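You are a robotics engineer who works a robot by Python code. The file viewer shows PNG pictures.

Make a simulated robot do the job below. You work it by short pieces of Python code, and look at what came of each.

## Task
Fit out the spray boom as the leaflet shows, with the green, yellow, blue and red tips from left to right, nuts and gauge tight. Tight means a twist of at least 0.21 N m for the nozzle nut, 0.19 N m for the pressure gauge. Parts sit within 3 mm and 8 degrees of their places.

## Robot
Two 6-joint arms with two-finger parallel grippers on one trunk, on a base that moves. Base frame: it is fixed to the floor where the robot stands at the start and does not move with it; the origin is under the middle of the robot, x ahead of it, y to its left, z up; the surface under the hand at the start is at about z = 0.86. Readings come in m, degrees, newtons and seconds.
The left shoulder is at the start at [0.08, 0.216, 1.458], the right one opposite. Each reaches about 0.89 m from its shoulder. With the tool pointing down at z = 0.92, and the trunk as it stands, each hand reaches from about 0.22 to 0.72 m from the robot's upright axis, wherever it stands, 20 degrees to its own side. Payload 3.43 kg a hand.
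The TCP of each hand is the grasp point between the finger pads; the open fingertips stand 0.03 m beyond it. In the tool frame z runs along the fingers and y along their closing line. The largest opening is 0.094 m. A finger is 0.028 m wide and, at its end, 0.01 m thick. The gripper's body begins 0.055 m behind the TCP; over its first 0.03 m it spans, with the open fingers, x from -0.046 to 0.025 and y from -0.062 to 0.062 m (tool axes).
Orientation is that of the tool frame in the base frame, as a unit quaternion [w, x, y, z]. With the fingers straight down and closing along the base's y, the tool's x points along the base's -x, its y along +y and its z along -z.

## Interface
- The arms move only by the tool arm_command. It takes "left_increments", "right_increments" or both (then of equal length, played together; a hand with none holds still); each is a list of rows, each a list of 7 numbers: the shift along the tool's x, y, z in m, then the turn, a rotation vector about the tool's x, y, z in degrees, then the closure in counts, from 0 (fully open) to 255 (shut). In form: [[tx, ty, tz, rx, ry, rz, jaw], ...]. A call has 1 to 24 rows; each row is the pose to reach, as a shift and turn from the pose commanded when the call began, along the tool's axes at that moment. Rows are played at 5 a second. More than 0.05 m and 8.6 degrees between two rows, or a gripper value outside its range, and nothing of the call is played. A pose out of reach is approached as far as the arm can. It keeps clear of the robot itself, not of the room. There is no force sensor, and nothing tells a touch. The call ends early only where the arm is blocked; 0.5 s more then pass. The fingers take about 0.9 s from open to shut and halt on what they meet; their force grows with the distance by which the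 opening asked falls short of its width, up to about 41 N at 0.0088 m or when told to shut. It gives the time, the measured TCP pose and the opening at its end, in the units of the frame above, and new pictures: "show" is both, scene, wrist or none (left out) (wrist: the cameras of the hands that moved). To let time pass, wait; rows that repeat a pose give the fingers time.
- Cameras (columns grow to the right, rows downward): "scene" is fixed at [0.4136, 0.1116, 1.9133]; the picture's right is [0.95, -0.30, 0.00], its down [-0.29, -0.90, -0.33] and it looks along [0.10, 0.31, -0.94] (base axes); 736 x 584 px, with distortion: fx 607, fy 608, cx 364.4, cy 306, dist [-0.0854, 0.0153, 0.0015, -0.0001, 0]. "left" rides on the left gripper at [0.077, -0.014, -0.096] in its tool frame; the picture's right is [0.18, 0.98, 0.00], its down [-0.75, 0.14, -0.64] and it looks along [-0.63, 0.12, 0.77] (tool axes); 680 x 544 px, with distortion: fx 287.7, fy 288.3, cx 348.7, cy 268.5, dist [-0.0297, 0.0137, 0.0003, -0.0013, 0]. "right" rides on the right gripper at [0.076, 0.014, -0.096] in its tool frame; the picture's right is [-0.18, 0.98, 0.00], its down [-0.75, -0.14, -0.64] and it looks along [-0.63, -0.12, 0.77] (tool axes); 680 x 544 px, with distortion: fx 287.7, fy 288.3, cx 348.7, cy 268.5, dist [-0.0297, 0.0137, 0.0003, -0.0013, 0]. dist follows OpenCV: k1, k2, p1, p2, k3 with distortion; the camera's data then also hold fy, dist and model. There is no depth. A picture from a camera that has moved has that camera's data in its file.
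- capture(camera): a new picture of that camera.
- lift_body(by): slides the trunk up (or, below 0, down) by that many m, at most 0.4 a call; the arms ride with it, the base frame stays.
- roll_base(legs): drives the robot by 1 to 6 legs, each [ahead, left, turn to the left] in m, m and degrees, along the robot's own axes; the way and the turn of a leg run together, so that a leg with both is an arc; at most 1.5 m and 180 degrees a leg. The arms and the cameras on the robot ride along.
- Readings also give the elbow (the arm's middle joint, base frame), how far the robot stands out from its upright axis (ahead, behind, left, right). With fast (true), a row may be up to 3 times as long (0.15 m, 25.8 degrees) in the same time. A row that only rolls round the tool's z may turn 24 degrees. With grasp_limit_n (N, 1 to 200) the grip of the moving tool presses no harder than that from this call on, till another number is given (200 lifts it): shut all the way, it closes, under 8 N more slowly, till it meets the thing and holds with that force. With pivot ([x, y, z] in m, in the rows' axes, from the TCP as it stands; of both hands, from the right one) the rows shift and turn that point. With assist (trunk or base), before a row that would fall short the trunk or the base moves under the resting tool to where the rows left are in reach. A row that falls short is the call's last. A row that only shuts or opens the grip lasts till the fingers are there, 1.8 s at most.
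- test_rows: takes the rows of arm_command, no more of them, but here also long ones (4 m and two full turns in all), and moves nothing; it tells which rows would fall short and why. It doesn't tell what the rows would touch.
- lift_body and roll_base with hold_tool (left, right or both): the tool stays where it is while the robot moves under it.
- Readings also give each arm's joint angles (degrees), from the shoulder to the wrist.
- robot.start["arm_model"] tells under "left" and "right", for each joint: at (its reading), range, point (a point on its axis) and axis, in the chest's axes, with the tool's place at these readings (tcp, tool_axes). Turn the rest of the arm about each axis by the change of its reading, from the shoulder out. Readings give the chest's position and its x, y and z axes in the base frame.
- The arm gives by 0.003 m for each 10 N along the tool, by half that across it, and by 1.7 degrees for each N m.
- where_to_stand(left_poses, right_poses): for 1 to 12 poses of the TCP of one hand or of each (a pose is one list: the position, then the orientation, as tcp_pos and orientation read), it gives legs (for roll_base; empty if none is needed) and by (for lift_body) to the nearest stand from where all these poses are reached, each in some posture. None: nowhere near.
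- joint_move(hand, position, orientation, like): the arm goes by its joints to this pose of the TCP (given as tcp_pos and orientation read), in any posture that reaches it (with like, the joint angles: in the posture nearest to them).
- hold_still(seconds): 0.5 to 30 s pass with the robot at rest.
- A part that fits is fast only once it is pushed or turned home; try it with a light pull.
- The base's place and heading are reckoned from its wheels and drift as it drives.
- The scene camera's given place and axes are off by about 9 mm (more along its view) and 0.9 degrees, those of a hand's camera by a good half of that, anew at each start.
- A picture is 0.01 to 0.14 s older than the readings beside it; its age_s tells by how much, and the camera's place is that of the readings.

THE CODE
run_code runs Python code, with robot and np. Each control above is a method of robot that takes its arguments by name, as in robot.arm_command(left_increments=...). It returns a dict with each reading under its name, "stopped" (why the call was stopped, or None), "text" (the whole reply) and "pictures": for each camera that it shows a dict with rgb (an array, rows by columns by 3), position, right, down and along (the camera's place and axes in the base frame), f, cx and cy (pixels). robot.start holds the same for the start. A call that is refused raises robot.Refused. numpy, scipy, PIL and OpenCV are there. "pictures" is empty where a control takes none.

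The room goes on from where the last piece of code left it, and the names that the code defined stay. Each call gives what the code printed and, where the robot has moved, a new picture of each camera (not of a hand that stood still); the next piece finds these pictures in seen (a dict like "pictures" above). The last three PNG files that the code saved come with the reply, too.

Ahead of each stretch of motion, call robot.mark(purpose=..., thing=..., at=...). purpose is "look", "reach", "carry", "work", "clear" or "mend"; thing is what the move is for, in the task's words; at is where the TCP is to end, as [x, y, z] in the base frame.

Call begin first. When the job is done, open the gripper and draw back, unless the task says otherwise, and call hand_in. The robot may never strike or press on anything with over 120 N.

Request:
begin()

```text
The code runs in /workdir/runs/start0.
t: 0.0
left_tcp_pos: [0.3436, 0.498, 0.9991]
left_orientation: [-0.001, 0.0, 1.0, 0.001]
left_finger_gap: 0.094
left_joint angles: [46.7, 7.3, 0.0, 107.9, -0.1, -115.2, -46.8]
left_elbow: [0.1388, 0.2765, 1.1028]
right_tcp_pos: [0.5254, 0.0761, 0.9988]
right_orientation: [0.0, 0.0, 1.0, -0.001]
right_finger_gap: 0.0939
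right_joint angles: [-33.2, 30.5, 0.0, 73.5, 0.0, -104.0, 33.2]
right_elbow: [0.2575, -0.0986, 1.1631]
trunk travel left (down, up): [-0.789, 0.051]
robot x, y, heading: [-0.0046, 0.0029, -0.1]
stands out: [0.579, 0.332, 0.559, 0.312]
chest position: [0.0018, 0.0, 1.4578]
chest axes: [[1.0, 0.0, -0.0002], [0.0, 1.0, -0.0001], [0.0002, 0.0001, 1.0]]
at 0 s; pictures: scene, right, left
```

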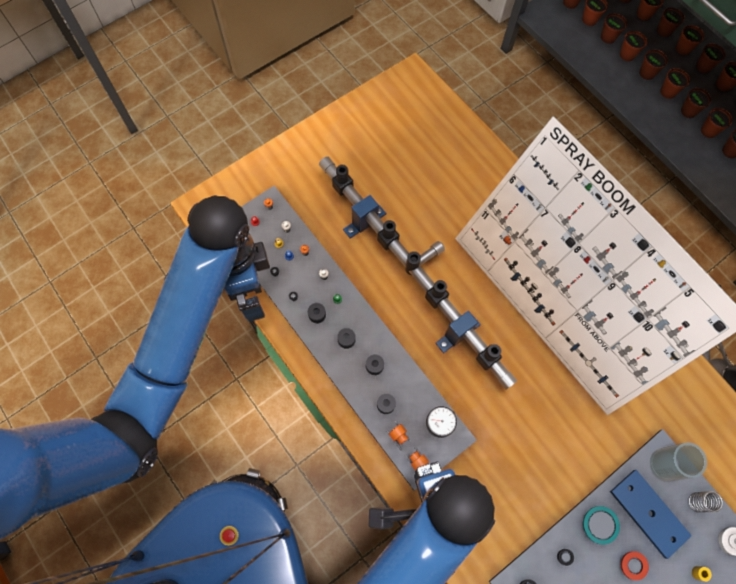

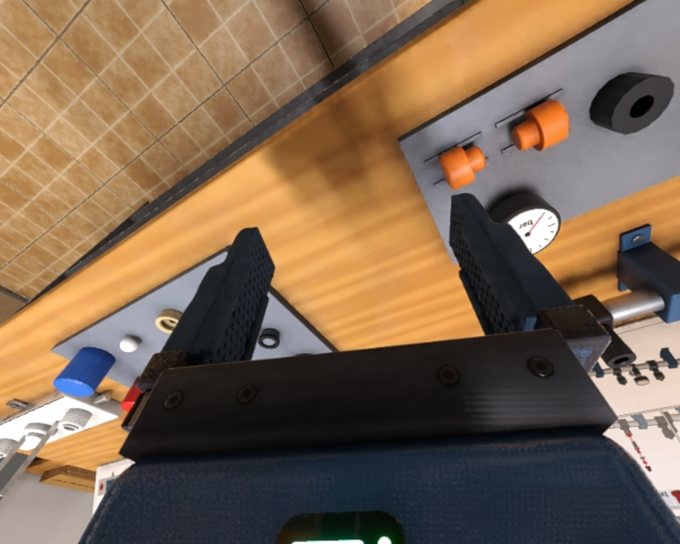

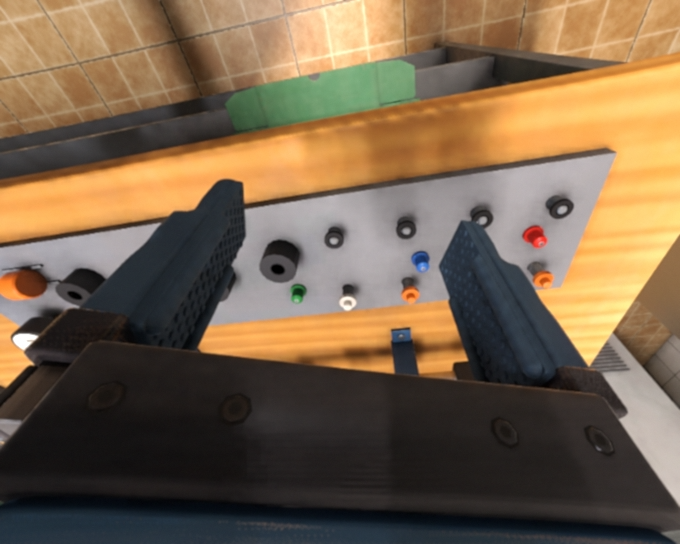

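```python
from PIL import Image
import cv2, json
print(robot.start.keys())
print(robot.start['text'])
P=robot.start['pictures']
for k in P:
    print(k,{a:(b if a!='rgb' else b.shape) for a,b in P[k].items()})
    Image.fromarray(P[k]['rgb']).save(f'start_{k}.png')
print(json.dumps(robot.start['arm_model'],indent=0) if isinstance(robot.start['arm_model'],dict) else robot.start['arm_model'])
im=Image.fromarray(P['scene']['rgb'])
im.crop((450,105,736,420)).resize((286*4,315*4),Image.LANCZOS).save('leaf.png')
im.crop((230,140,530,490)).resize((300*4,350*4),Image.LANCZOS).save('boom.png')
```

```text
dict_keys(['stopped', 'text', 't', 'left_tcp_pos', 'left_orientation', 'left_finger_gap', 'left_joint angles', 'left_elbow', 'right_tcp_pos', 'right_orientation', 'right_finger_gap', 'right_joint angles', 'right_elbow', 'trunk travel left (down, up)', 'robot x, y, heading', 'stands out', 'chest position', 'chest axes', 'pictures', 'arm_model'])
t: 0.0
left_tcp_pos: [0.3436, 0.498, 0.9991]
left_orientation: [-0.001, 0.0, 1.0, 0.001]
left_finger_gap: 0.094
left_joint angles: [46.7, 7.3, 0.0, 107.9, -0.1, -115.2, -46.8]
left_elbow: [0.1388, 0.2765, 1.1028]
right_tcp_pos: [0.5254, 0.0761, 0.9988]
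right_orientation: [0.0, 0.0, 1.0, -0.001]
right_finger_gap: 0.0939
right_joint angles: [-33.2, 30.5, 0.0, 73.5, 0.0, -104.0, 33.2]
right_elbow: [0.2575, -0.0986, 1.1631]
trunk travel left (down, up): [-0.789, 0.051]
robot x, y, heading: [-0.0046, 0.0029, -0.1]
stands out: [0.579, 0.332, 0.559, 0.312]
chest position: [0.0018, 0.0, 1.4578]
chest axes: [[1.0, 0.0, -0.0002], [0.0, 1.0, -0.0001], [0.0002, 0.0001, 1.0]]
scene {'position': array([0.4136, 0.1116, 1.9133]), 'right': array([ 0.9528, -0.3035,  0.    ]), 'down': array([-0.2868, -0.9005, -0.327 ]), 'along': array([ 0.0992,  0.3116, -0.945 ]), 'f': 607.0, 'cx': 364.4, 'cy': 306.0, 'fy': 608.0, 'dist': array([-0.0854,  0.0153,  0.0015, -0.0001,  0.    ]), 'model': 'radial', 'age_s': 0.095, 'rgb': (584, 736, 3)}
right {'position': array([0.4504, 0.0899, 1.0956]), 'right': array([0.1842, 0.9829, 0.0014]), 'down': array([ 0.754 , -0.1422,  0.6412]), 'along': array([ 0.6306, -0.117 , -0.7674]), 'f': 287.7, 'cx': 348.7, 'cy': 268.5, 'fy': 288.3, 'dist': array([-0.0297,  0.0137,  0.0003, -0.0013,  0.    ]), 'model': 'radial', 'age_s': 0.046, 'rgb': (544, 680, 3)}
left {'position': array([0.2684, 0.4838, 1.097 ]), 'right': array([-0.1834,  0.9831,  0.0019]), 'down': array([0.7556, 0.1398, 0.64  ]), 'along': array([ 0.6289,  0.1187, -0.7683]), 'f': 287.7, 'cx': 348.7, 'cy': 268.5, 'fy': 288.3, 'dist': array([-0.0297,  0.0137,  0.0003, -0.0013,  0.    ]), 'model': 'radial', 'age_s': 0.021, 'rgb': (544, 680, 3)}
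{
"left": {
"at": [
46.75,
7.32,
0.0,
107.91,
-0.05,
-115.17,
-46.85
],
"range": [
[
-107.0,
107.0
],
[
-66.0,
124.0
],
[
0.0,
0.0
],
[
2.0,
147.0
],
[
-164.0,
164.0
],
[
-115.0,
115.0
],
[
-172.0,
172.0
]
],
"point": [
[
0.0797,
0.2154,
0.1021
],
[
0.0797,
0.2155,
0.0003
],
[
0.0892,
0.2256,
-0.1076
],
[
0.1366,
0.2759,
-0.3545
],
[
0.2104,
0.3543,
-0.3446
],
[
0.3442,
0.4966,
-0.2525
],
[
0.3442,
0.4967,
-0.3225
]
],
"axis": [
[
-0.0002,
-0.0001,
1.0
],
[
0.7284,
-0.6852,
0.0001
],
[
0.0,
0.0,
0.0
],
[
0.7284,
-0.6852,
0.0001
],
[
-0.6197,
-0.6588,
-0.4265
],
[
0.7286,
-0.6849,
-0.0007
],
[
-0.0004,
-0.0015,
1.0
]
],
"slides": [
false,
false,
false,
false,
false,
false,
false
],
"tcp": [
0.3443,
0.4969,
-0.4575
],
"tool_axes": [
[
-1.0,
0.0013,
-0.0004
],
[
0.0013,
1.0,
0.0015
],
[
0.0004,
0.0015,
-1.0
]
]
},
"right": {
"at": [
-33.21,
30.45,
0.0,
73.51,
0.0,
-103.96,
33.2
],
"range": [
[
-107.0,
107.0
],
[
-66.0,
124.0
],
[
0.0,
0.0
],
[
2.0,
147.0
],
[
-164.0,
164.0
],
[
-115.0,
115.0
],
[
-172.0,
172.0
]
],
"point": [
[
0.0797,
-0.2158,
0.1021
],
[
0.0797,
-0.2158,
0.0002
],
[
0.1258,
-0.1856,
-0.0935
],
[
0.2602,
-0.0977,
-0.2934
],
[
0.3502,
-0.0388,
-0.3048
],
[
0.5255,
0.076,
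-0.2526
],
[
0.5255,
0.076,
-0.3226
]
],
"axis": [
[
0.0002,
0.0001,
-1.0
],
[
0.5476,
-0.8367,
0.0
],
[
0.0,
0.0,
0.0
],
[
0.5476,
-0.8367,
0.0
],
[
0.8119,
0.5314,
0.2416
],
[
0.5476,
-0.8367,
0.0001
],
[
0.0003,
0.0001,
-1.0
]
],
"slides": [
false,
false,
false,
false,
false,
false,
false
],
"tcp": [
0.5255,
0.076,
-0.4576
],
"tool_axes": [
[
-1.0,
0.0,
-0.0003
],
[
0.0,
1.0,
0.0001
],
[
0.0003,
0.0001,
-1.0
]
]
}
}
at 0 s; pictures: start_left.png, leaf.png, boom.png
```

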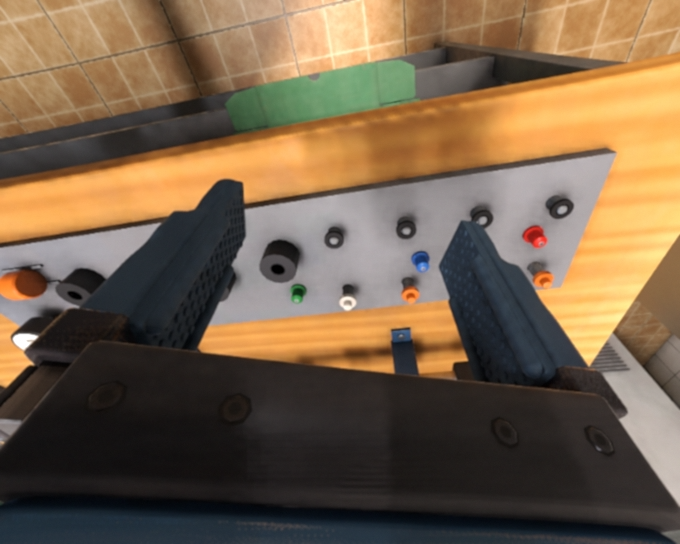

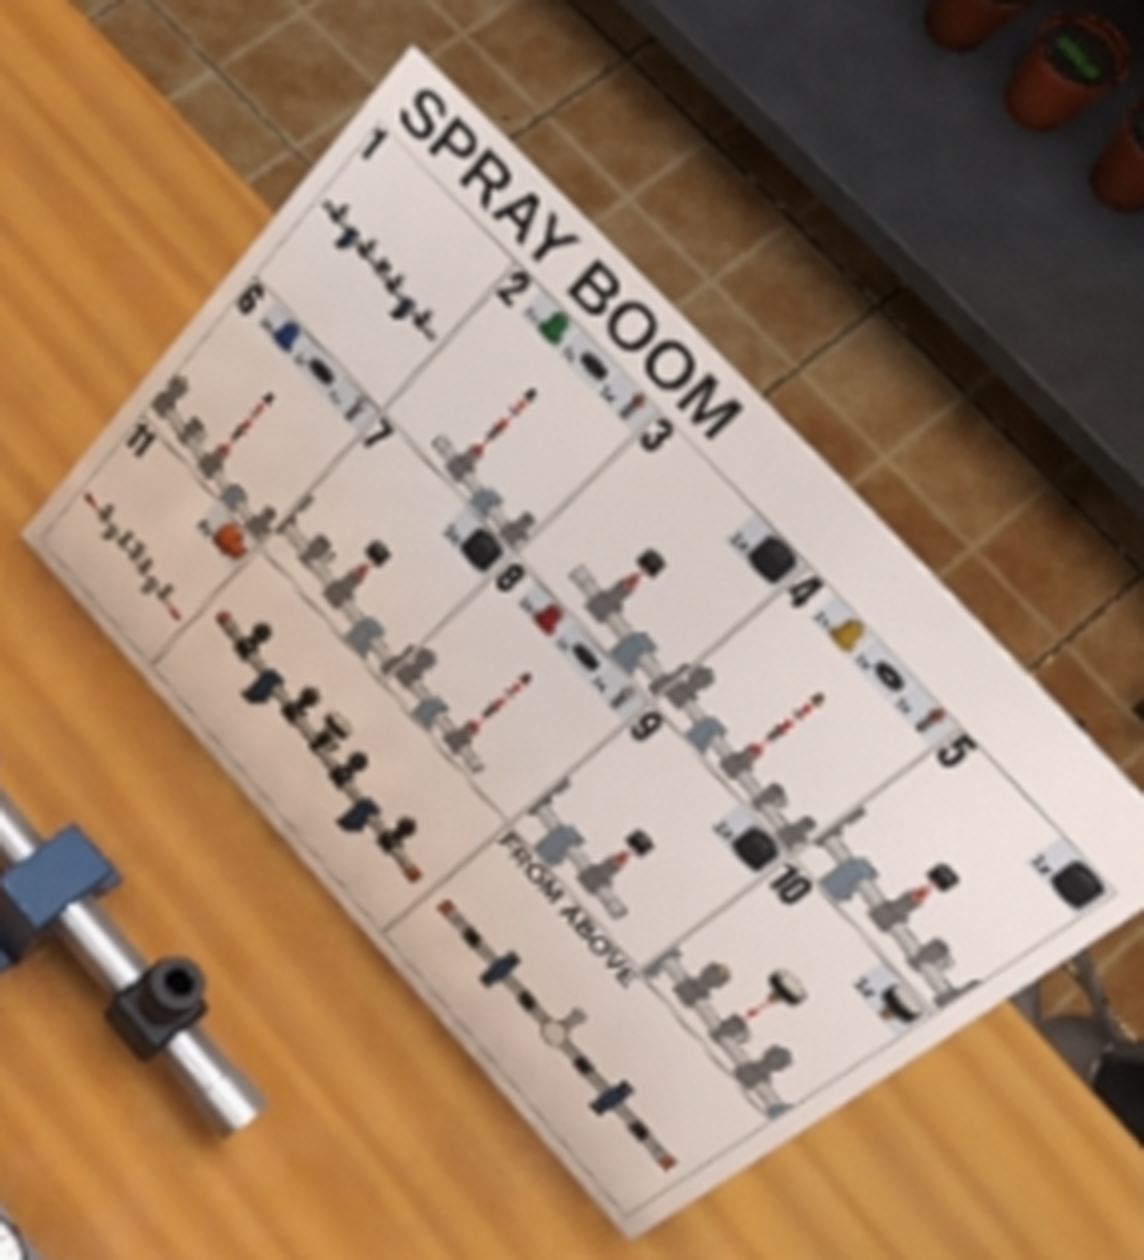

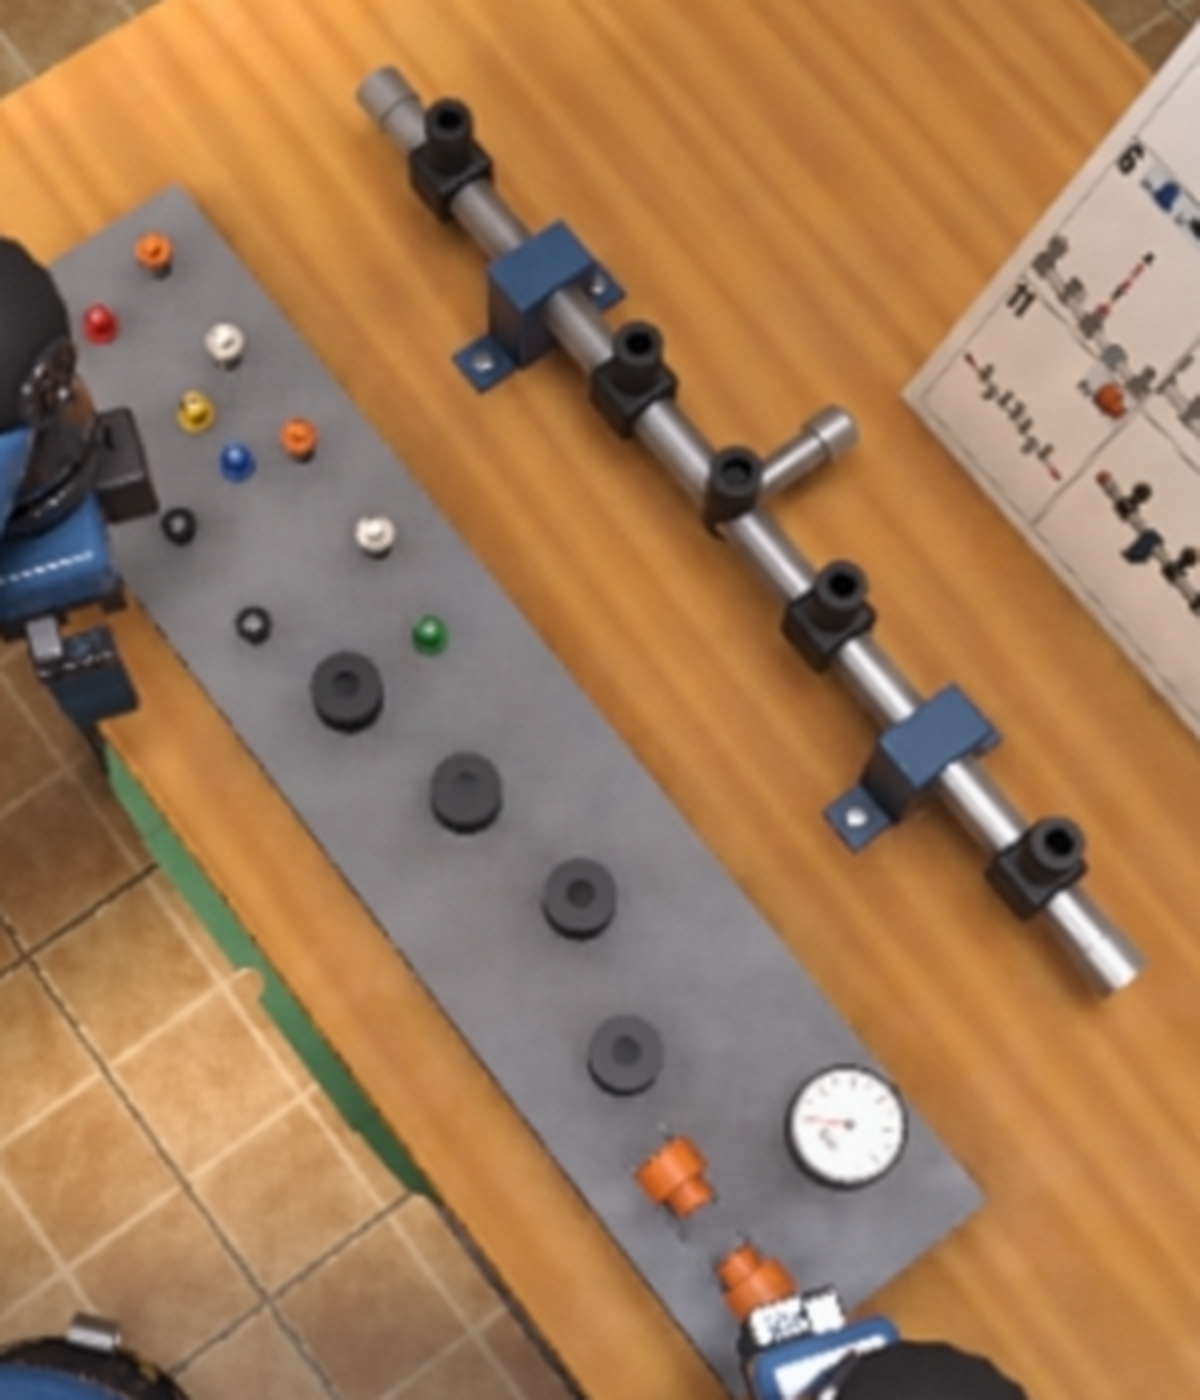

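```python
def avgcap(cam,n=8):
    acc=[];
    for i in range(n):
        r=robot.capture(camera=cam)
        p=r['pictures'][cam]; acc.append(p['rgb'].astype(np.float32))
    p=dict(p); p['rgb']=np.mean(acc,0)
    return p
S0=avgcap('scene',12)
print(robot.capture(camera='scene')['text'])
src=np.float32([[553,116.5],[760,316],[607.5,414],[455.5,238.5]])
img=S0['rgb']
W,H=1500,1100
M=cv2.getPerspectiveTransform(src,np.float32([[0,0],[W,0],[W,H],[0,H]]))
out=cv2.warpPerspective(img,M,(W,H),flags=cv2.INTER_LANCZOS4)
bl=cv2.GaussianBlur(out,(0,0),5)
out=np.clip(out+1.0*(out-bl),0,255)
Image.fromarray(out.astype(np.uint8)).save('leaf.png')
```

```text
taken
at 0 s; pictures: leaf.png
```

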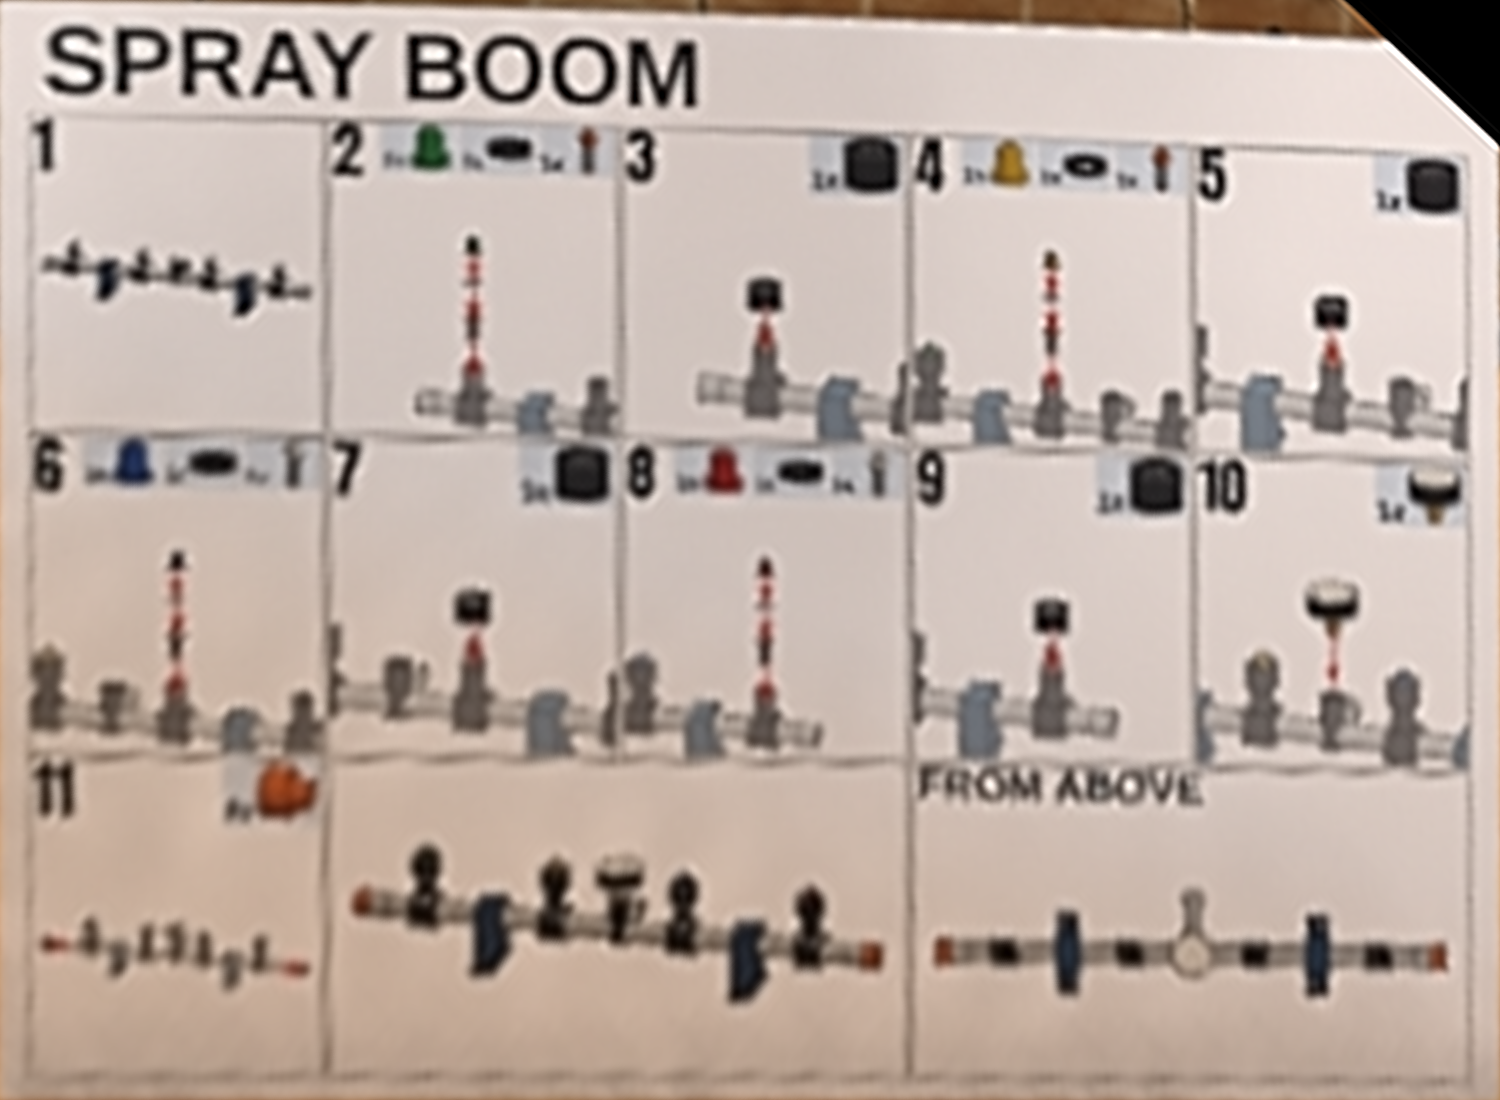

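```python
L0=avgcap('left',8); R0=avgcap('right',8)
def crop(p,box,s,name,grid=None,gain=1.0,gamma=1.0):
    img=p['rgb'] if isinstance(p,dict) else p
    x0,y0,x1,y1=box
    img=np.clip(255*((np.asarray(img,np.float32)*gain/255)**gamma),0,255)
    M=np.float32([[s,0,-(x0)*s],[0,s,-(y0)*s]])
    out=cv2.warpAffine(img.astype(np.float32),M,(int((x1-x0)*s),int((y1-y0)*s)),flags=cv2.INTER_CUBIC)
    out=np.clip(out,0,255).astype(np.uint8).copy()
    if grid:
        for x in range(int(np.ceil(x0/grid))*grid,int(x1),grid):
            X=int(round((x-x0)*s)); cv2.line(out,(X,0),(X,8),(0,255,255),1); cv2.putText(out,str(x),(X+2,20),cv2.FONT_HERSHEY_SIMPLEX,0.4,(0,255,255),1)
        for y in range(int(np.ceil(y0/grid))*grid,int(y1),grid):
            Y=int(round((y-y0)*s)); cv2.line(out,(0,Y),(8,Y),(0,255,255),1); cv2.putText(out,str(y),(10,Y+4),cv2.FONT_HERSHEY_SIMPLEX,0.4,(0,255,255),1)
    if name: Image.fromarray(out).save(name)
    return out
crop(L0,(240,170,600,350),4,'a.png',20,gamma=0.8)
crop(R0,(400,50,680,380),4,'b.png',20,gamma=0.8)
crop(S0,(235,180,365,330),8,'c.png',10,gamma=0.8)
```

```text
at 0 s; pictures: a.png, b.png, c.png
```

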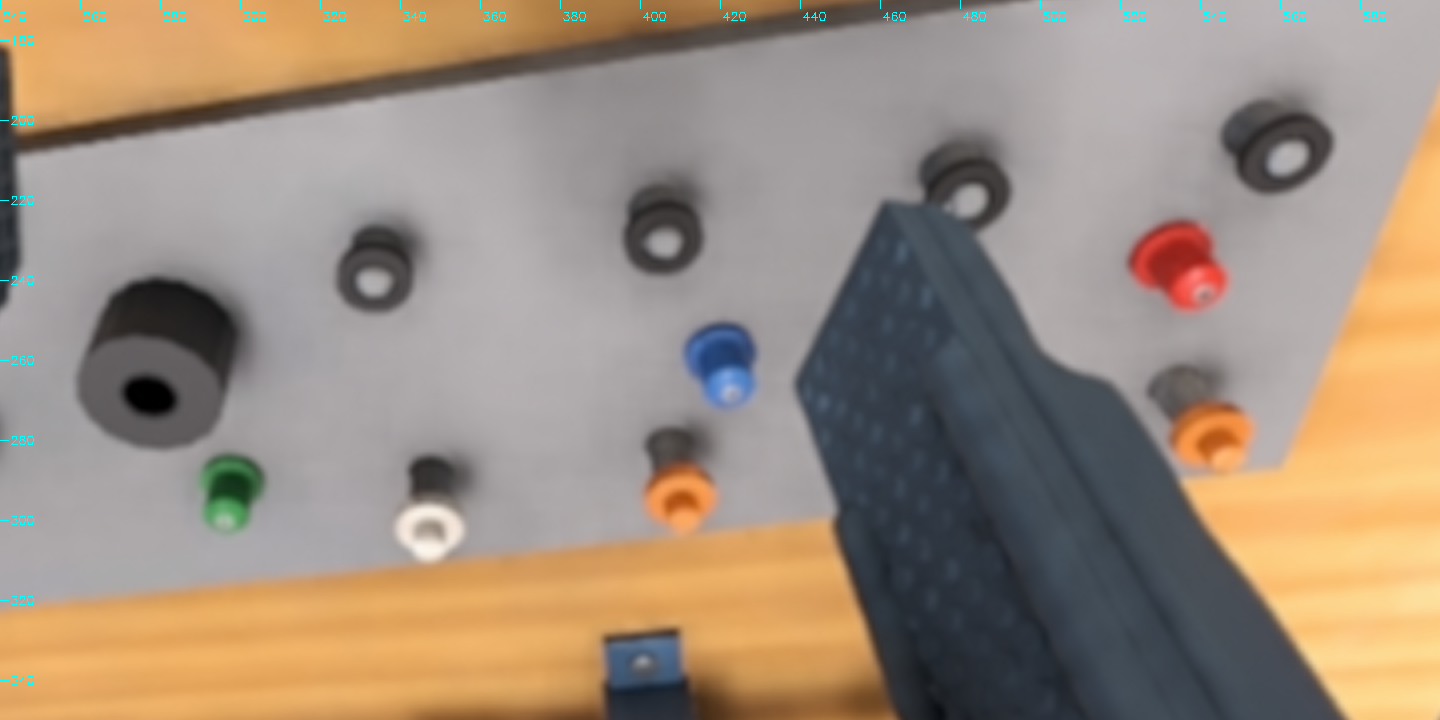

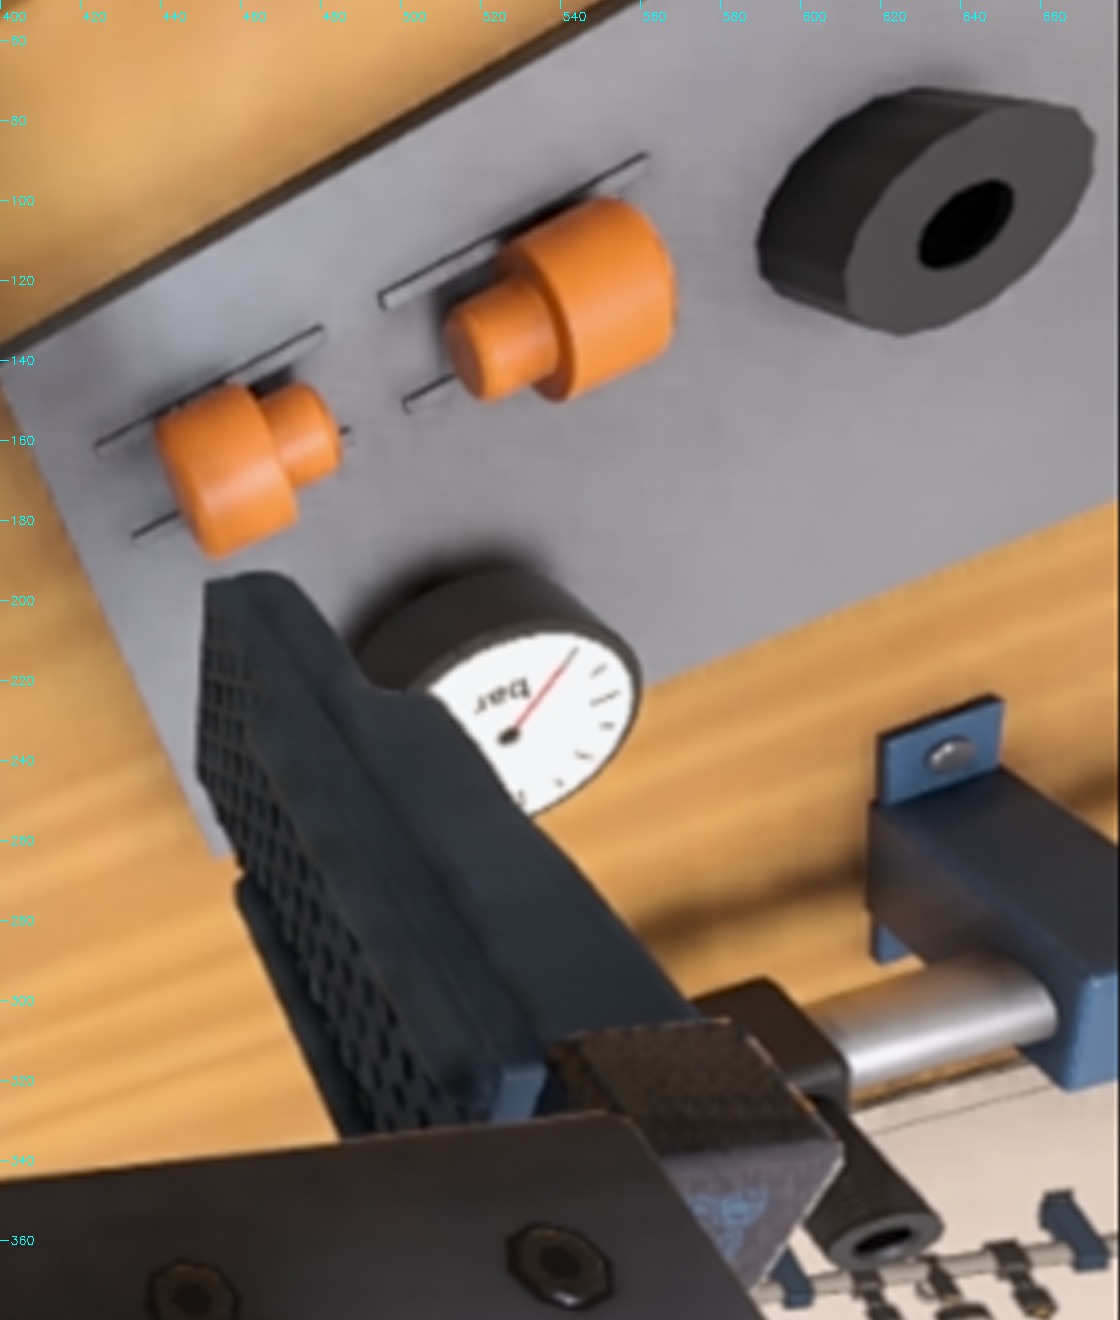

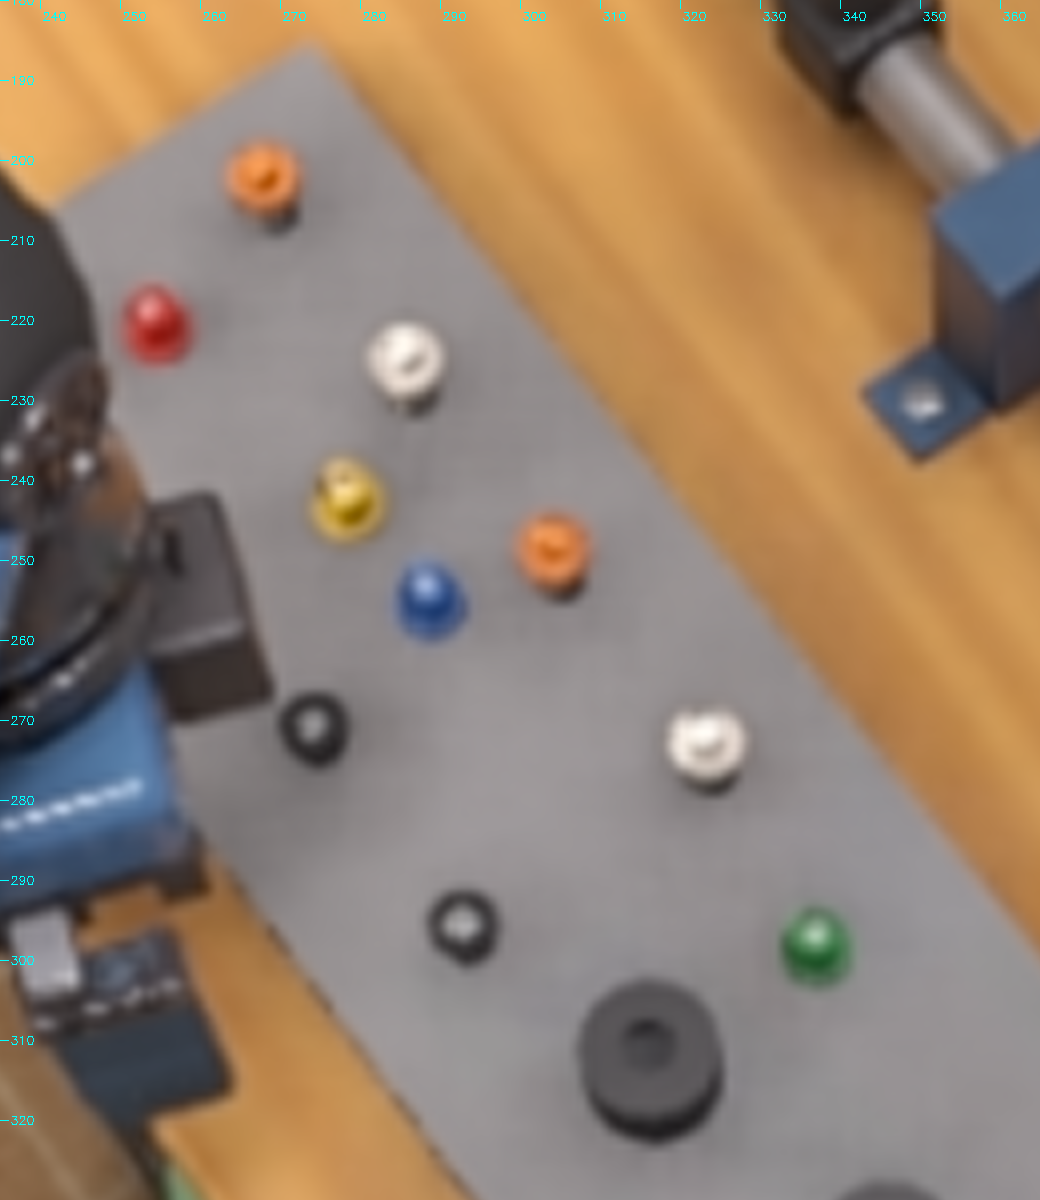

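```python
from scipy.spatial.transform import Rotation as Rot
from scipy.optimize import least_squares
np.set_printoptions(precision=4,suppress=True,linewidth=160)
def Kof(p): return np.array([[p['f'],0,p['cx']],[0,p['fy'],p['cy']],[0,0,1.]])
def Rof(p):
    R=np.array([p['right'],p['down'],p['along']],float).T
    u,_,vt=np.linalg.svd(R); return u@vt
def proj(p,X):
    X=np.atleast_2d(np.asarray(X,float))
    c=(X-p['position'])@Rof(p)
    x=c[:,0]/c[:,2]; y=c[:,1]/c[:,2]
    k1,k2,p1,p2,k3=p['dist']; r2=x*x+y*y
    rad=1+k1*r2+k2*r2*r2+k3*r2**3
    xd=x*rad+2*p1*x*y+p2*(r2+2*x*x); yd=y*rad+p1*(r2+2*y*y)+2*p2*x*y
    return np.stack([p['f']*xd+p['cx'],p['fy']*yd+p['cy']],1)
def ray(p,uv):
    uv=np.asarray(uv,float).reshape(-1,1,2)
    n=cv2.undistortPointsIter(uv,Kof(p),np.asarray(p['dist'],float),None,None,(3,50,1e-10)).reshape(-1,2)
    d=np.c_[n,np.ones(len(n))]@Rof(p).T
    d/=np.linalg.norm(d,axis=1,keepdims=True)
    return d[0] if len(d)==1 else d
def onz(p,uv,z):
    d=ray(p,uv); o=np.asarray(p['position'])
    if d.ndim==1: return o+d*(z-o[2])/d[2]
    return o+d*((z-o[2])/d[:,2])[:,None]
def tri(obs):
    A=np.zeros((3,3));b=np.zeros(3)
    for p,uv in obs:
        d=ray(p,uv);M=np.eye(3)-np.outer(d,d);A+=M;b+=M@p['position']
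    X=np.linalg.solve(A,b)
    return X,[np.linalg.norm(np.cross(X-p['position'],ray(p,uv))) for p,uv in obs]
corrL={'gask1':((293,295.8),(333.7,239.8)),'gask2':((274.2,270.8),(405.9,230)),'green':((336.8,296.6),(296.3,299.8)),'blue':((288.3,253.3),(422.7,267.8)),
'red':((253.8,218.2),(540.5,243)),'str_w1':((323.3,273),(347.3,302.5)),'str_o1':((304.2,248.8),(410,294.5)),'str_o2':((267.9,202.2),(543,279)),'nut1':((316.2,310.3),(277.6,268.7)),
'matc':((273.8,185),(560.7,286.5)),'screwL':((350.4,230.2),(400.7,335.8))}
for k,(a,b) in corrL.items(): print(k,*tri([(S0,a),(L0,b)]))
crop(S0,(340,320,530,480),7,'c.png',10,gamma=0.8)
crop(S0,(310,145,460,310),8,'b.png',10,gamma=0.7)
```

```text
gask1 [0.4035 0.4993 0.9003] [np.float64(0.003202373123167504), np.float64(0.0032023731231675414)]
gask2 [0.3846 0.5567 0.8973] [np.float64(0.003464602774025927), np.float64(0.003464602774025792)]
green [0.4774 0.4736 0.9027] [np.float64(0.0028284478752379724), np.float64(0.0028284478752382694)]
blue [0.4185 0.5825 0.8987] [np.float64(0.00255539131230881), np.float64(0.00255539131230884)]
red [0.3762 0.6762 0.893 ] [np.float64(0.0014835233524408287), np.float64(0.0014835233524408617)]
str_w1 [0.4675 0.5223 0.9067] [np.float64(0.002777478042522336), np.float64(0.002777478042522106)]
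str_o1 [0.4485 0.5797 0.9038] [np.float64(0.002734146437696434), np.float64(0.0027341464376963117)]
str_o2 [0.4099 0.6979 0.8986] [np.float64(0.0012152694771069101), np.float64(0.0012152694771069739)]
nut1 [0.4345 0.4566 0.911 ] [np.float64(0.0037213833094115493), np.float64(0.003721383309411603)]
matc [0.4299 0.743  0.8793] [np.float64(0.0004885861046485062), np.float64(0.0004885861046482707)]
screwL [0.543  0.6029 0.878 ] [np.float64(0.002044772786692198), np.float64(0.002044772786692134)]
at 0 s; pictures: c.png, b.png
```

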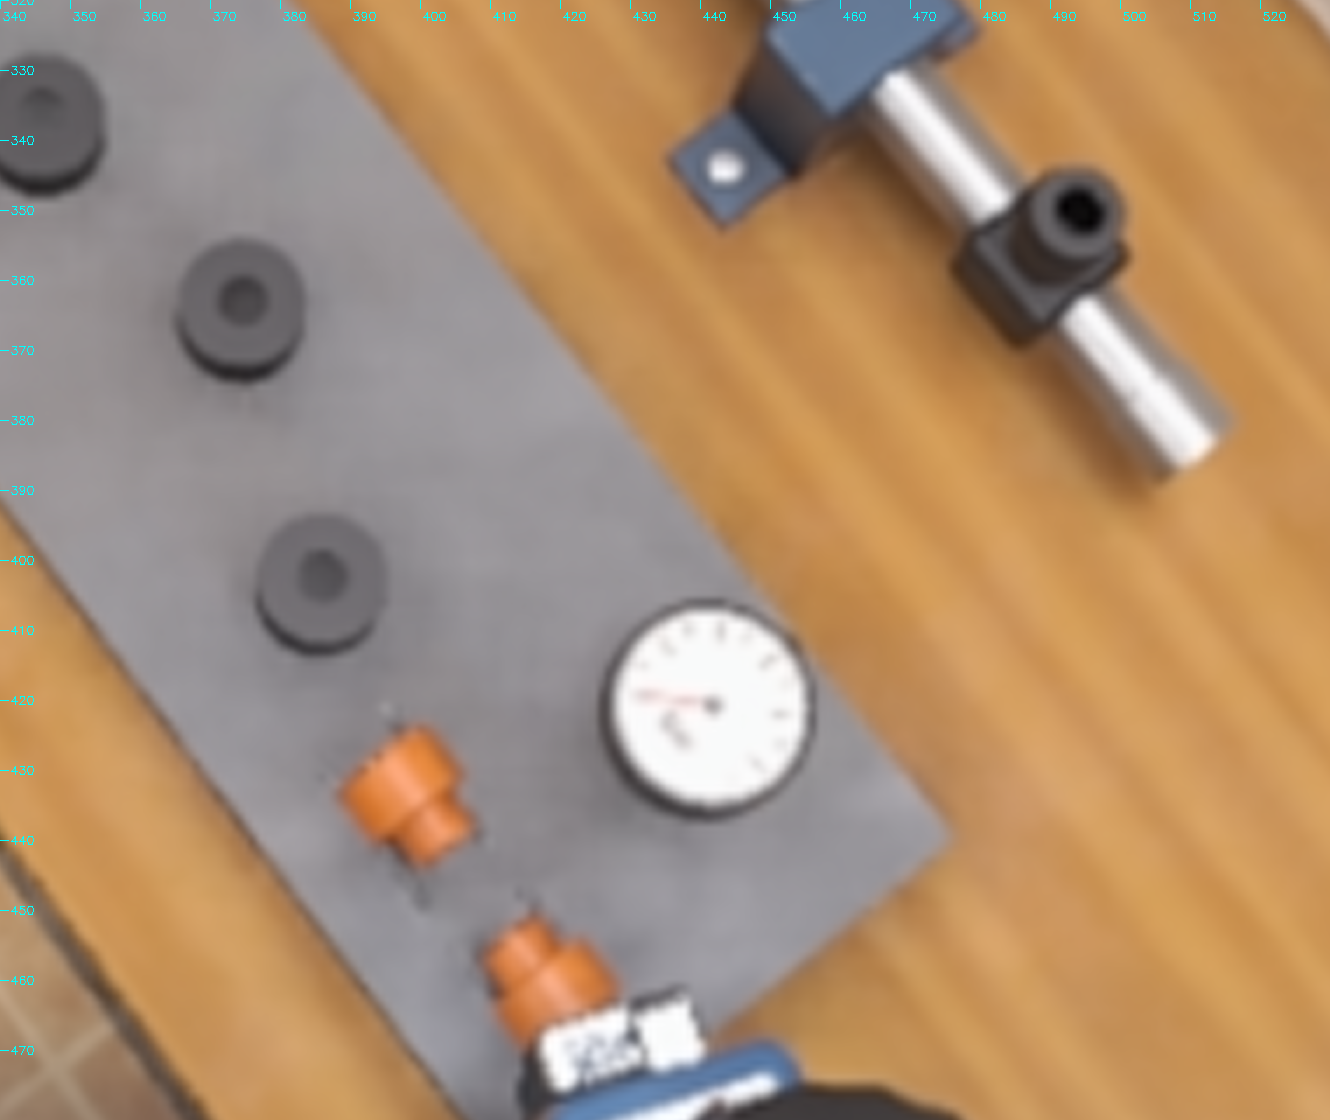

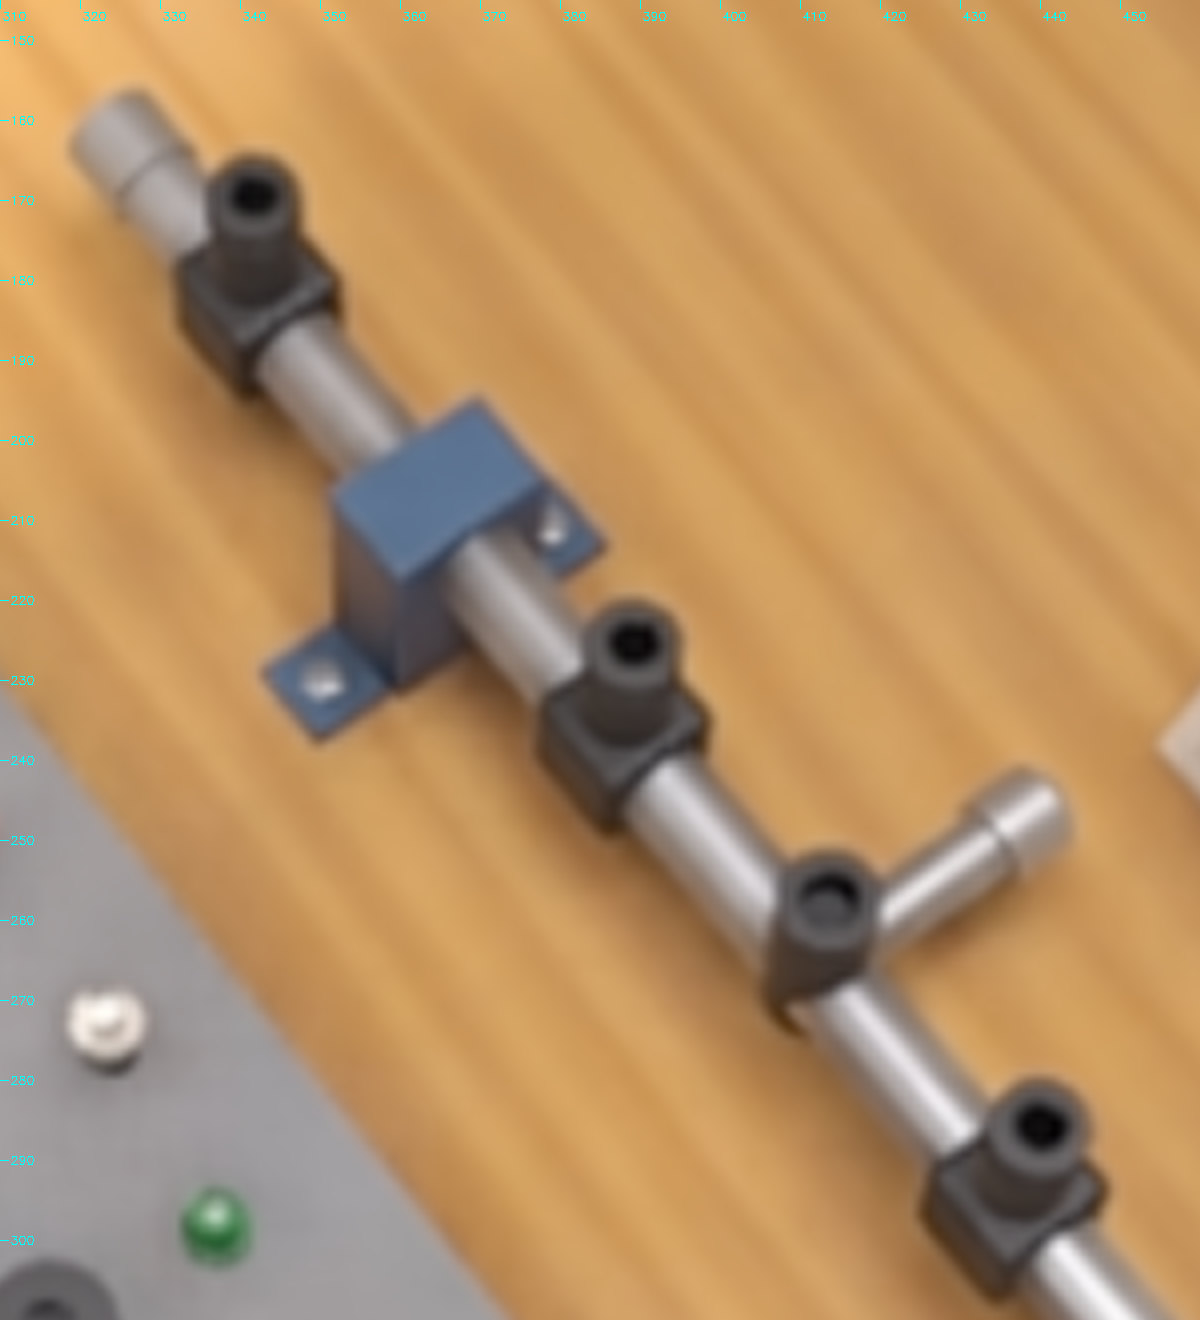

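```python
corrR={'gauge':((441.7,420.7),(527.2,233.7)),'nut4':((386,402.3),(641.5,106)),'screwR':((443.3,343.8),(637.5,238.8)),'noz4':((494,350),(621,360)),'matc2':((476,439),(453,264.5))}
for k,(a,b) in corrR.items(): print(k,*tri([(S0,a),(R0,b)]))
noz=[(341.6,169.4),(388.9,225),(413.5,257.3),(439.8,285.7),(494,350)]
for z in (0.95,0.97,0.99): print(z,onz(S0,noz,z))
print(onz(S0,[(273.8,185),(476,439),(242,206)],0.875))
```

```text
gauge [0.5843 0.2066 0.9155] [np.float64(0.008392189563765824), np.float64(0.00839218956376589)]
nut4 [0.512  0.2706 0.8908] [np.float64(0.008999518899766482), np.float64(0.008999518899766626)]
screwR [0.6426 0.3394 0.8707] [np.float64(0.009064363760267976), np.float64(0.009064363760268137)]
noz4 [0.6959 0.2832 0.9624] [np.float64(0.007866312199014975), np.float64(0.007866312199014997)]
matc2 [0.6304 0.162  0.889 ] [np.float64(0.007890420761895361), np.float64(0.00789042076189537)]
0.95 [[0.5552 0.6937 0.95  ]
 [0.6018 0.56   0.95  ]
 [0.6227 0.4882 0.95  ]
 [0.6481 0.4251 0.95  ]
 [0.6947 0.2917 0.95  ]]
0.97 [[0.5522 0.6817 0.97  ]
 [0.5979 0.5507 0.97  ]
 [0.6183 0.4804 0.97  ]
 [0.6432 0.4186 0.97  ]
 [0.6889 0.288  0.97  ]]
0.99 [[0.5493 0.6696 0.99  ]
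 [0.5939 0.5414 0.99  ]
 [0.614  0.4726 0.99  ]
 [0.6383 0.4121 0.99  ]
 [0.683  0.2842 0.99  ]]
[[0.4297 0.7461 0.875 ]
 [0.6305 0.1701 0.875 ]
 [0.3593 0.7203 0.875 ]]
at 0 s; pictures: none, as the robot has not moved
```

```python
for k in ['left_tcp_pos','left_orientation','left_joint angles','left_finger_gap','chest position','robot x, y, heading']: print(k,repr(robot.start[k]))
print({k:v for k,v in L0.items() if k!='rgb'})
print({k:v for k,v in R0.items() if k!='rgb'})
r=robot.capture(camera='left'); print(r.keys())
print([m for m in dir(robot) if not m.startswith('_')])
TH=np.radians(19.2)
nv=np.array([np.cos(TH),np.sin(TH),0]); lv=np.array([-np.sin(TH),np.cos(TH),0])
def st(X): X=np.asarray(X); return np.stack([X@nv,X@lv,X[...,2]],-1)
print(st(onz(S0,[(171,203),(258,322),(400,520),(417,53),(455.5,238.5),(607.5,414)],0.865)))
print(st(onz(S0,noz,0.97)))
print(st(onz(S0,[(323.5,159.5),(510.5,384)],0.93)))
print(st(onz(S0,[(250,476),(285,500),(300,560),(200,490)],0.3)))
def quat(R): q=Rot.from_matrix(R).as_quat(); return [q[3],q[0],q[1],q[2]]
def Rdown(yaw): return Rot.from_euler('z',yaw,degrees=True).as_matrix()@np.diag([-1.,1,-1])
pts=[(0.552,0.682,1.0),(0.552,0.682,1.06),(0.689,0.288,1.06),(0.689,0.288,1.0),(0.522,0.765,0.95),(0.717,0.205,0.95),(0.35,0.66,0.91),(0.40,0.5,0.91),(0.40,0.5,1.05),(0.584,0.206,0.92),(0.54,0.16,0.91)]
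print(robot.where_to_stand(left_poses=[list(p)+quat(Rdown(19.2)) for p in pts])['text'])
```

```text
left_tcp_pos [0.3436, 0.498, 0.9991]
left_orientation [-0.001, 0.0, 1.0, 0.001]
left_joint angles [46.7, 7.3, 0.0, 107.9, -0.1, -115.2, -46.8]
left_finger_gap 0.094
chest position [0.0018, 0.0, 1.4578]
robot x, y, heading [-0.0046, 0.0029, -0.1]
{'position': array([0.2684, 0.4838, 1.097 ]), 'right': array([-0.1834,  0.9831,  0.0019]), 'down': array([0.7556, 0.1398, 0.64  ]), 'along': array([ 0.6289,  0.1187, -0.7683]), 'f': 287.7, 'cx': 348.7, 'cy': 268.5, 'fy': 288.3, 'dist': array([-0.0297,  0.0137,  0.0003, -0.0013,  0.    ]), 'model': 'radial', 'age_s': 0.021}
{'position': array([0.4504, 0.0899, 1.0956]), 'right': array([0.1842, 0.9829, 0.0014]), 'down': array([ 0.754 , -0.1422,  0.6412]), 'along': array([ 0.6306, -0.117 , -0.7674]), 'f': 287.7, 'cx': 348.7, 'cy': 268.5, 'fy': 288.3, 'dist': array([-0.0297,  0.0137,  0.0003, -0.0013,  0.    ]), 'model': 'radial', 'age_s': 0.046}
dict_keys(['stopped', 'text', 'taken', 'pictures'])
['Refused', 'start']
[[ 0.4693  0.659   0.865 ]
 [ 0.472   0.351   0.865 ]
 [ 0.4689 -0.0726  0.865 ]
 [ 1.086   0.6568  0.865 ]
 [ 0.8655  0.2642  0.865 ]
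 [ 0.8654 -0.1546  0.865 ]]
[[0.7457 0.4621 0.97  ]
 [0.7457 0.3234 0.97  ]
 [0.7419 0.2504 0.97  ]
 [0.7451 0.1837 0.97  ]
 [0.7453 0.0454 0.97  ]]
[[ 0.7447  0.521   0.93  ]
 [ 0.7428 -0.0119  0.93  ]]
[[ 0.2472  0.2222  0.3   ]
 [ 0.2861  0.1191  0.3   ]
 [ 0.2336 -0.0218  0.3   ]
 [ 0.1231  0.2698  0.3   ]]
legs: None
by: None
at 0 s; pictures: scene
```

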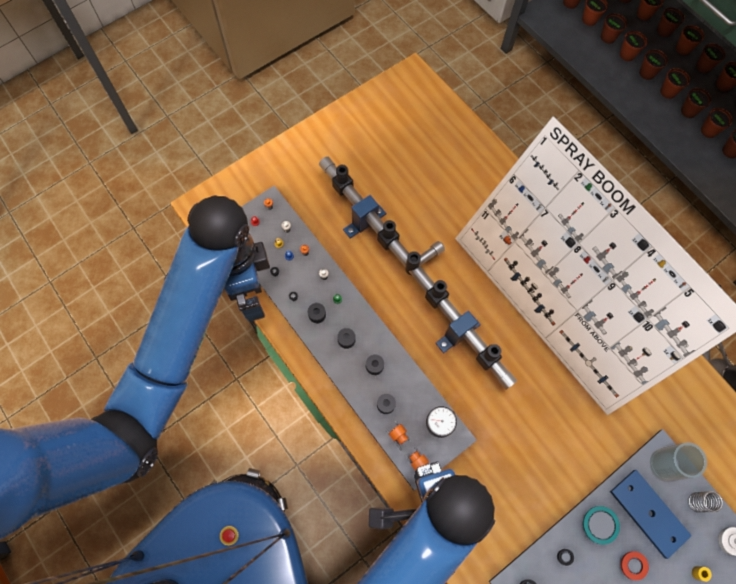

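```python
AM=robot.start['arm_model']
def fk(side,q):
    m=AM[side]; T=np.eye(4); pts=[]
    for i in range(7):
        pts.append((T@np.r_[m['point'][i],1])[:3])
        a=np.array(m['axis'][i],float)
        if np.linalg.norm(a)<0.5: continue
        a/=np.linalg.norm(a); R=Rot.from_rotvec(a*np.radians(q[i]-m['at'][i])).as_matrix(); p=np.array(m['point'][i])
        Ti=np.eye(4); Ti[:3,:3]=R; Ti[:3,3]=p-R@p; T=T@Ti
    return (T@np.r_[m['tcp'],1])[:3], T[:3,:3]@np.array(m['tool_axes']).T, np.array(pts)
def ik(side,p,R,q0=None):
    m=AM[side]; q0=np.array(m['at'] if q0 is None else q0,float); idx=[0,1,3,4,5,6]
    def f(x):
        q=q0.copy(); q[idx]=x; a,B,_=fk(side,q)
        return np.r_[(a-p)*1000,np.degrees(Rot.from_matrix(B@R.T).as_rotvec())*5]
    s=least_squares(f,q0[idx]); q=q0.copy(); q[idx]=s.x
    return q,np.linalg.norm(s.fun)
print('rows: tcp z - chest z ; cols r')
for dz in (-0.30,-0.35,-0.40,-0.45,-0.50,-0.55,-0.60):
    out=[]
    for r in np.arange(0.30,0.70,0.04):
        q,e=ik('left',np.array([0.0797+r,0.2154,dz]),Rdown(0),[0,30,0,70,0,-100,0])
        out.append(f"{r:.2f}:{q[3]:4.0f}/{q[5]:4.0f}" if e<1 else f"{r:.2f}:   ---   ")
    print(dz,' '.join(out))
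```

```text
rows: tcp z - chest z ; cols r
-0.3 0.30: 138/-149 0.34: 131/-146 0.38: 123/-143 0.42: 115/-140 0.46: 106/-136 0.50:  97/-131 0.54:  86/-126 0.58:  74/-120 0.62:  60/-113 0.66:  38/-102
-0.35 0.30: 135/-139 0.34: 127/-137 0.38: 120/-134 0.42: 112/-132 0.46: 103/-128 0.50:  94/-124 0.54:  83/-119 0.58:  71/-114 0.62:  55/-106 0.66:  30/ -94
-0.4 0.30: 130/-128 0.34: 123/-127 0.38: 115/-126 0.42: 108/-123 0.46:  99/-120 0.50:  89/-117 0.54:  78/-112 0.58:  66/-107 0.62:  49/ -99 0.66:   ---   
-0.45 0.30: 124/-119 0.34: 117/-118 0.38: 110/-117 0.42: 102/-115 0.46:  93/-112 0.50:  84/-109 0.54:  72/-104 0.58:  59/ -98 0.62:  38/ -89 0.66:   ---   
-0.5 0.30: 117/-109 0.34: 110/-109 0.38: 103/-108 0.42:  95/-106 0.46:  87/-104 0.50:  76/-100 0.54:  64/ -96 0.58:  48/ -89 0.62:   ---    0.66:   ---   
-0.55 0.30: 109/-100 0.34: 103/-100 0.38:  95/ -99 0.42:  87/ -98 0.46:  78/ -95 0.50:  67/ -91 0.54:  54/ -86 0.58:  31/ -76 0.62:   ---    0.66:   ---   
-0.6 0.30: 100/ -91 0.34:  93/ -91 0.38:  86/ -90 0.42:  78/ -88 0.46:  68/ -86 0.50:  55/ -81 0.54:  37/ -73 0.58:   ---    0.62:   ---    0.66:   ---
at 0 s; pictures: none, as the robot has not moved
```

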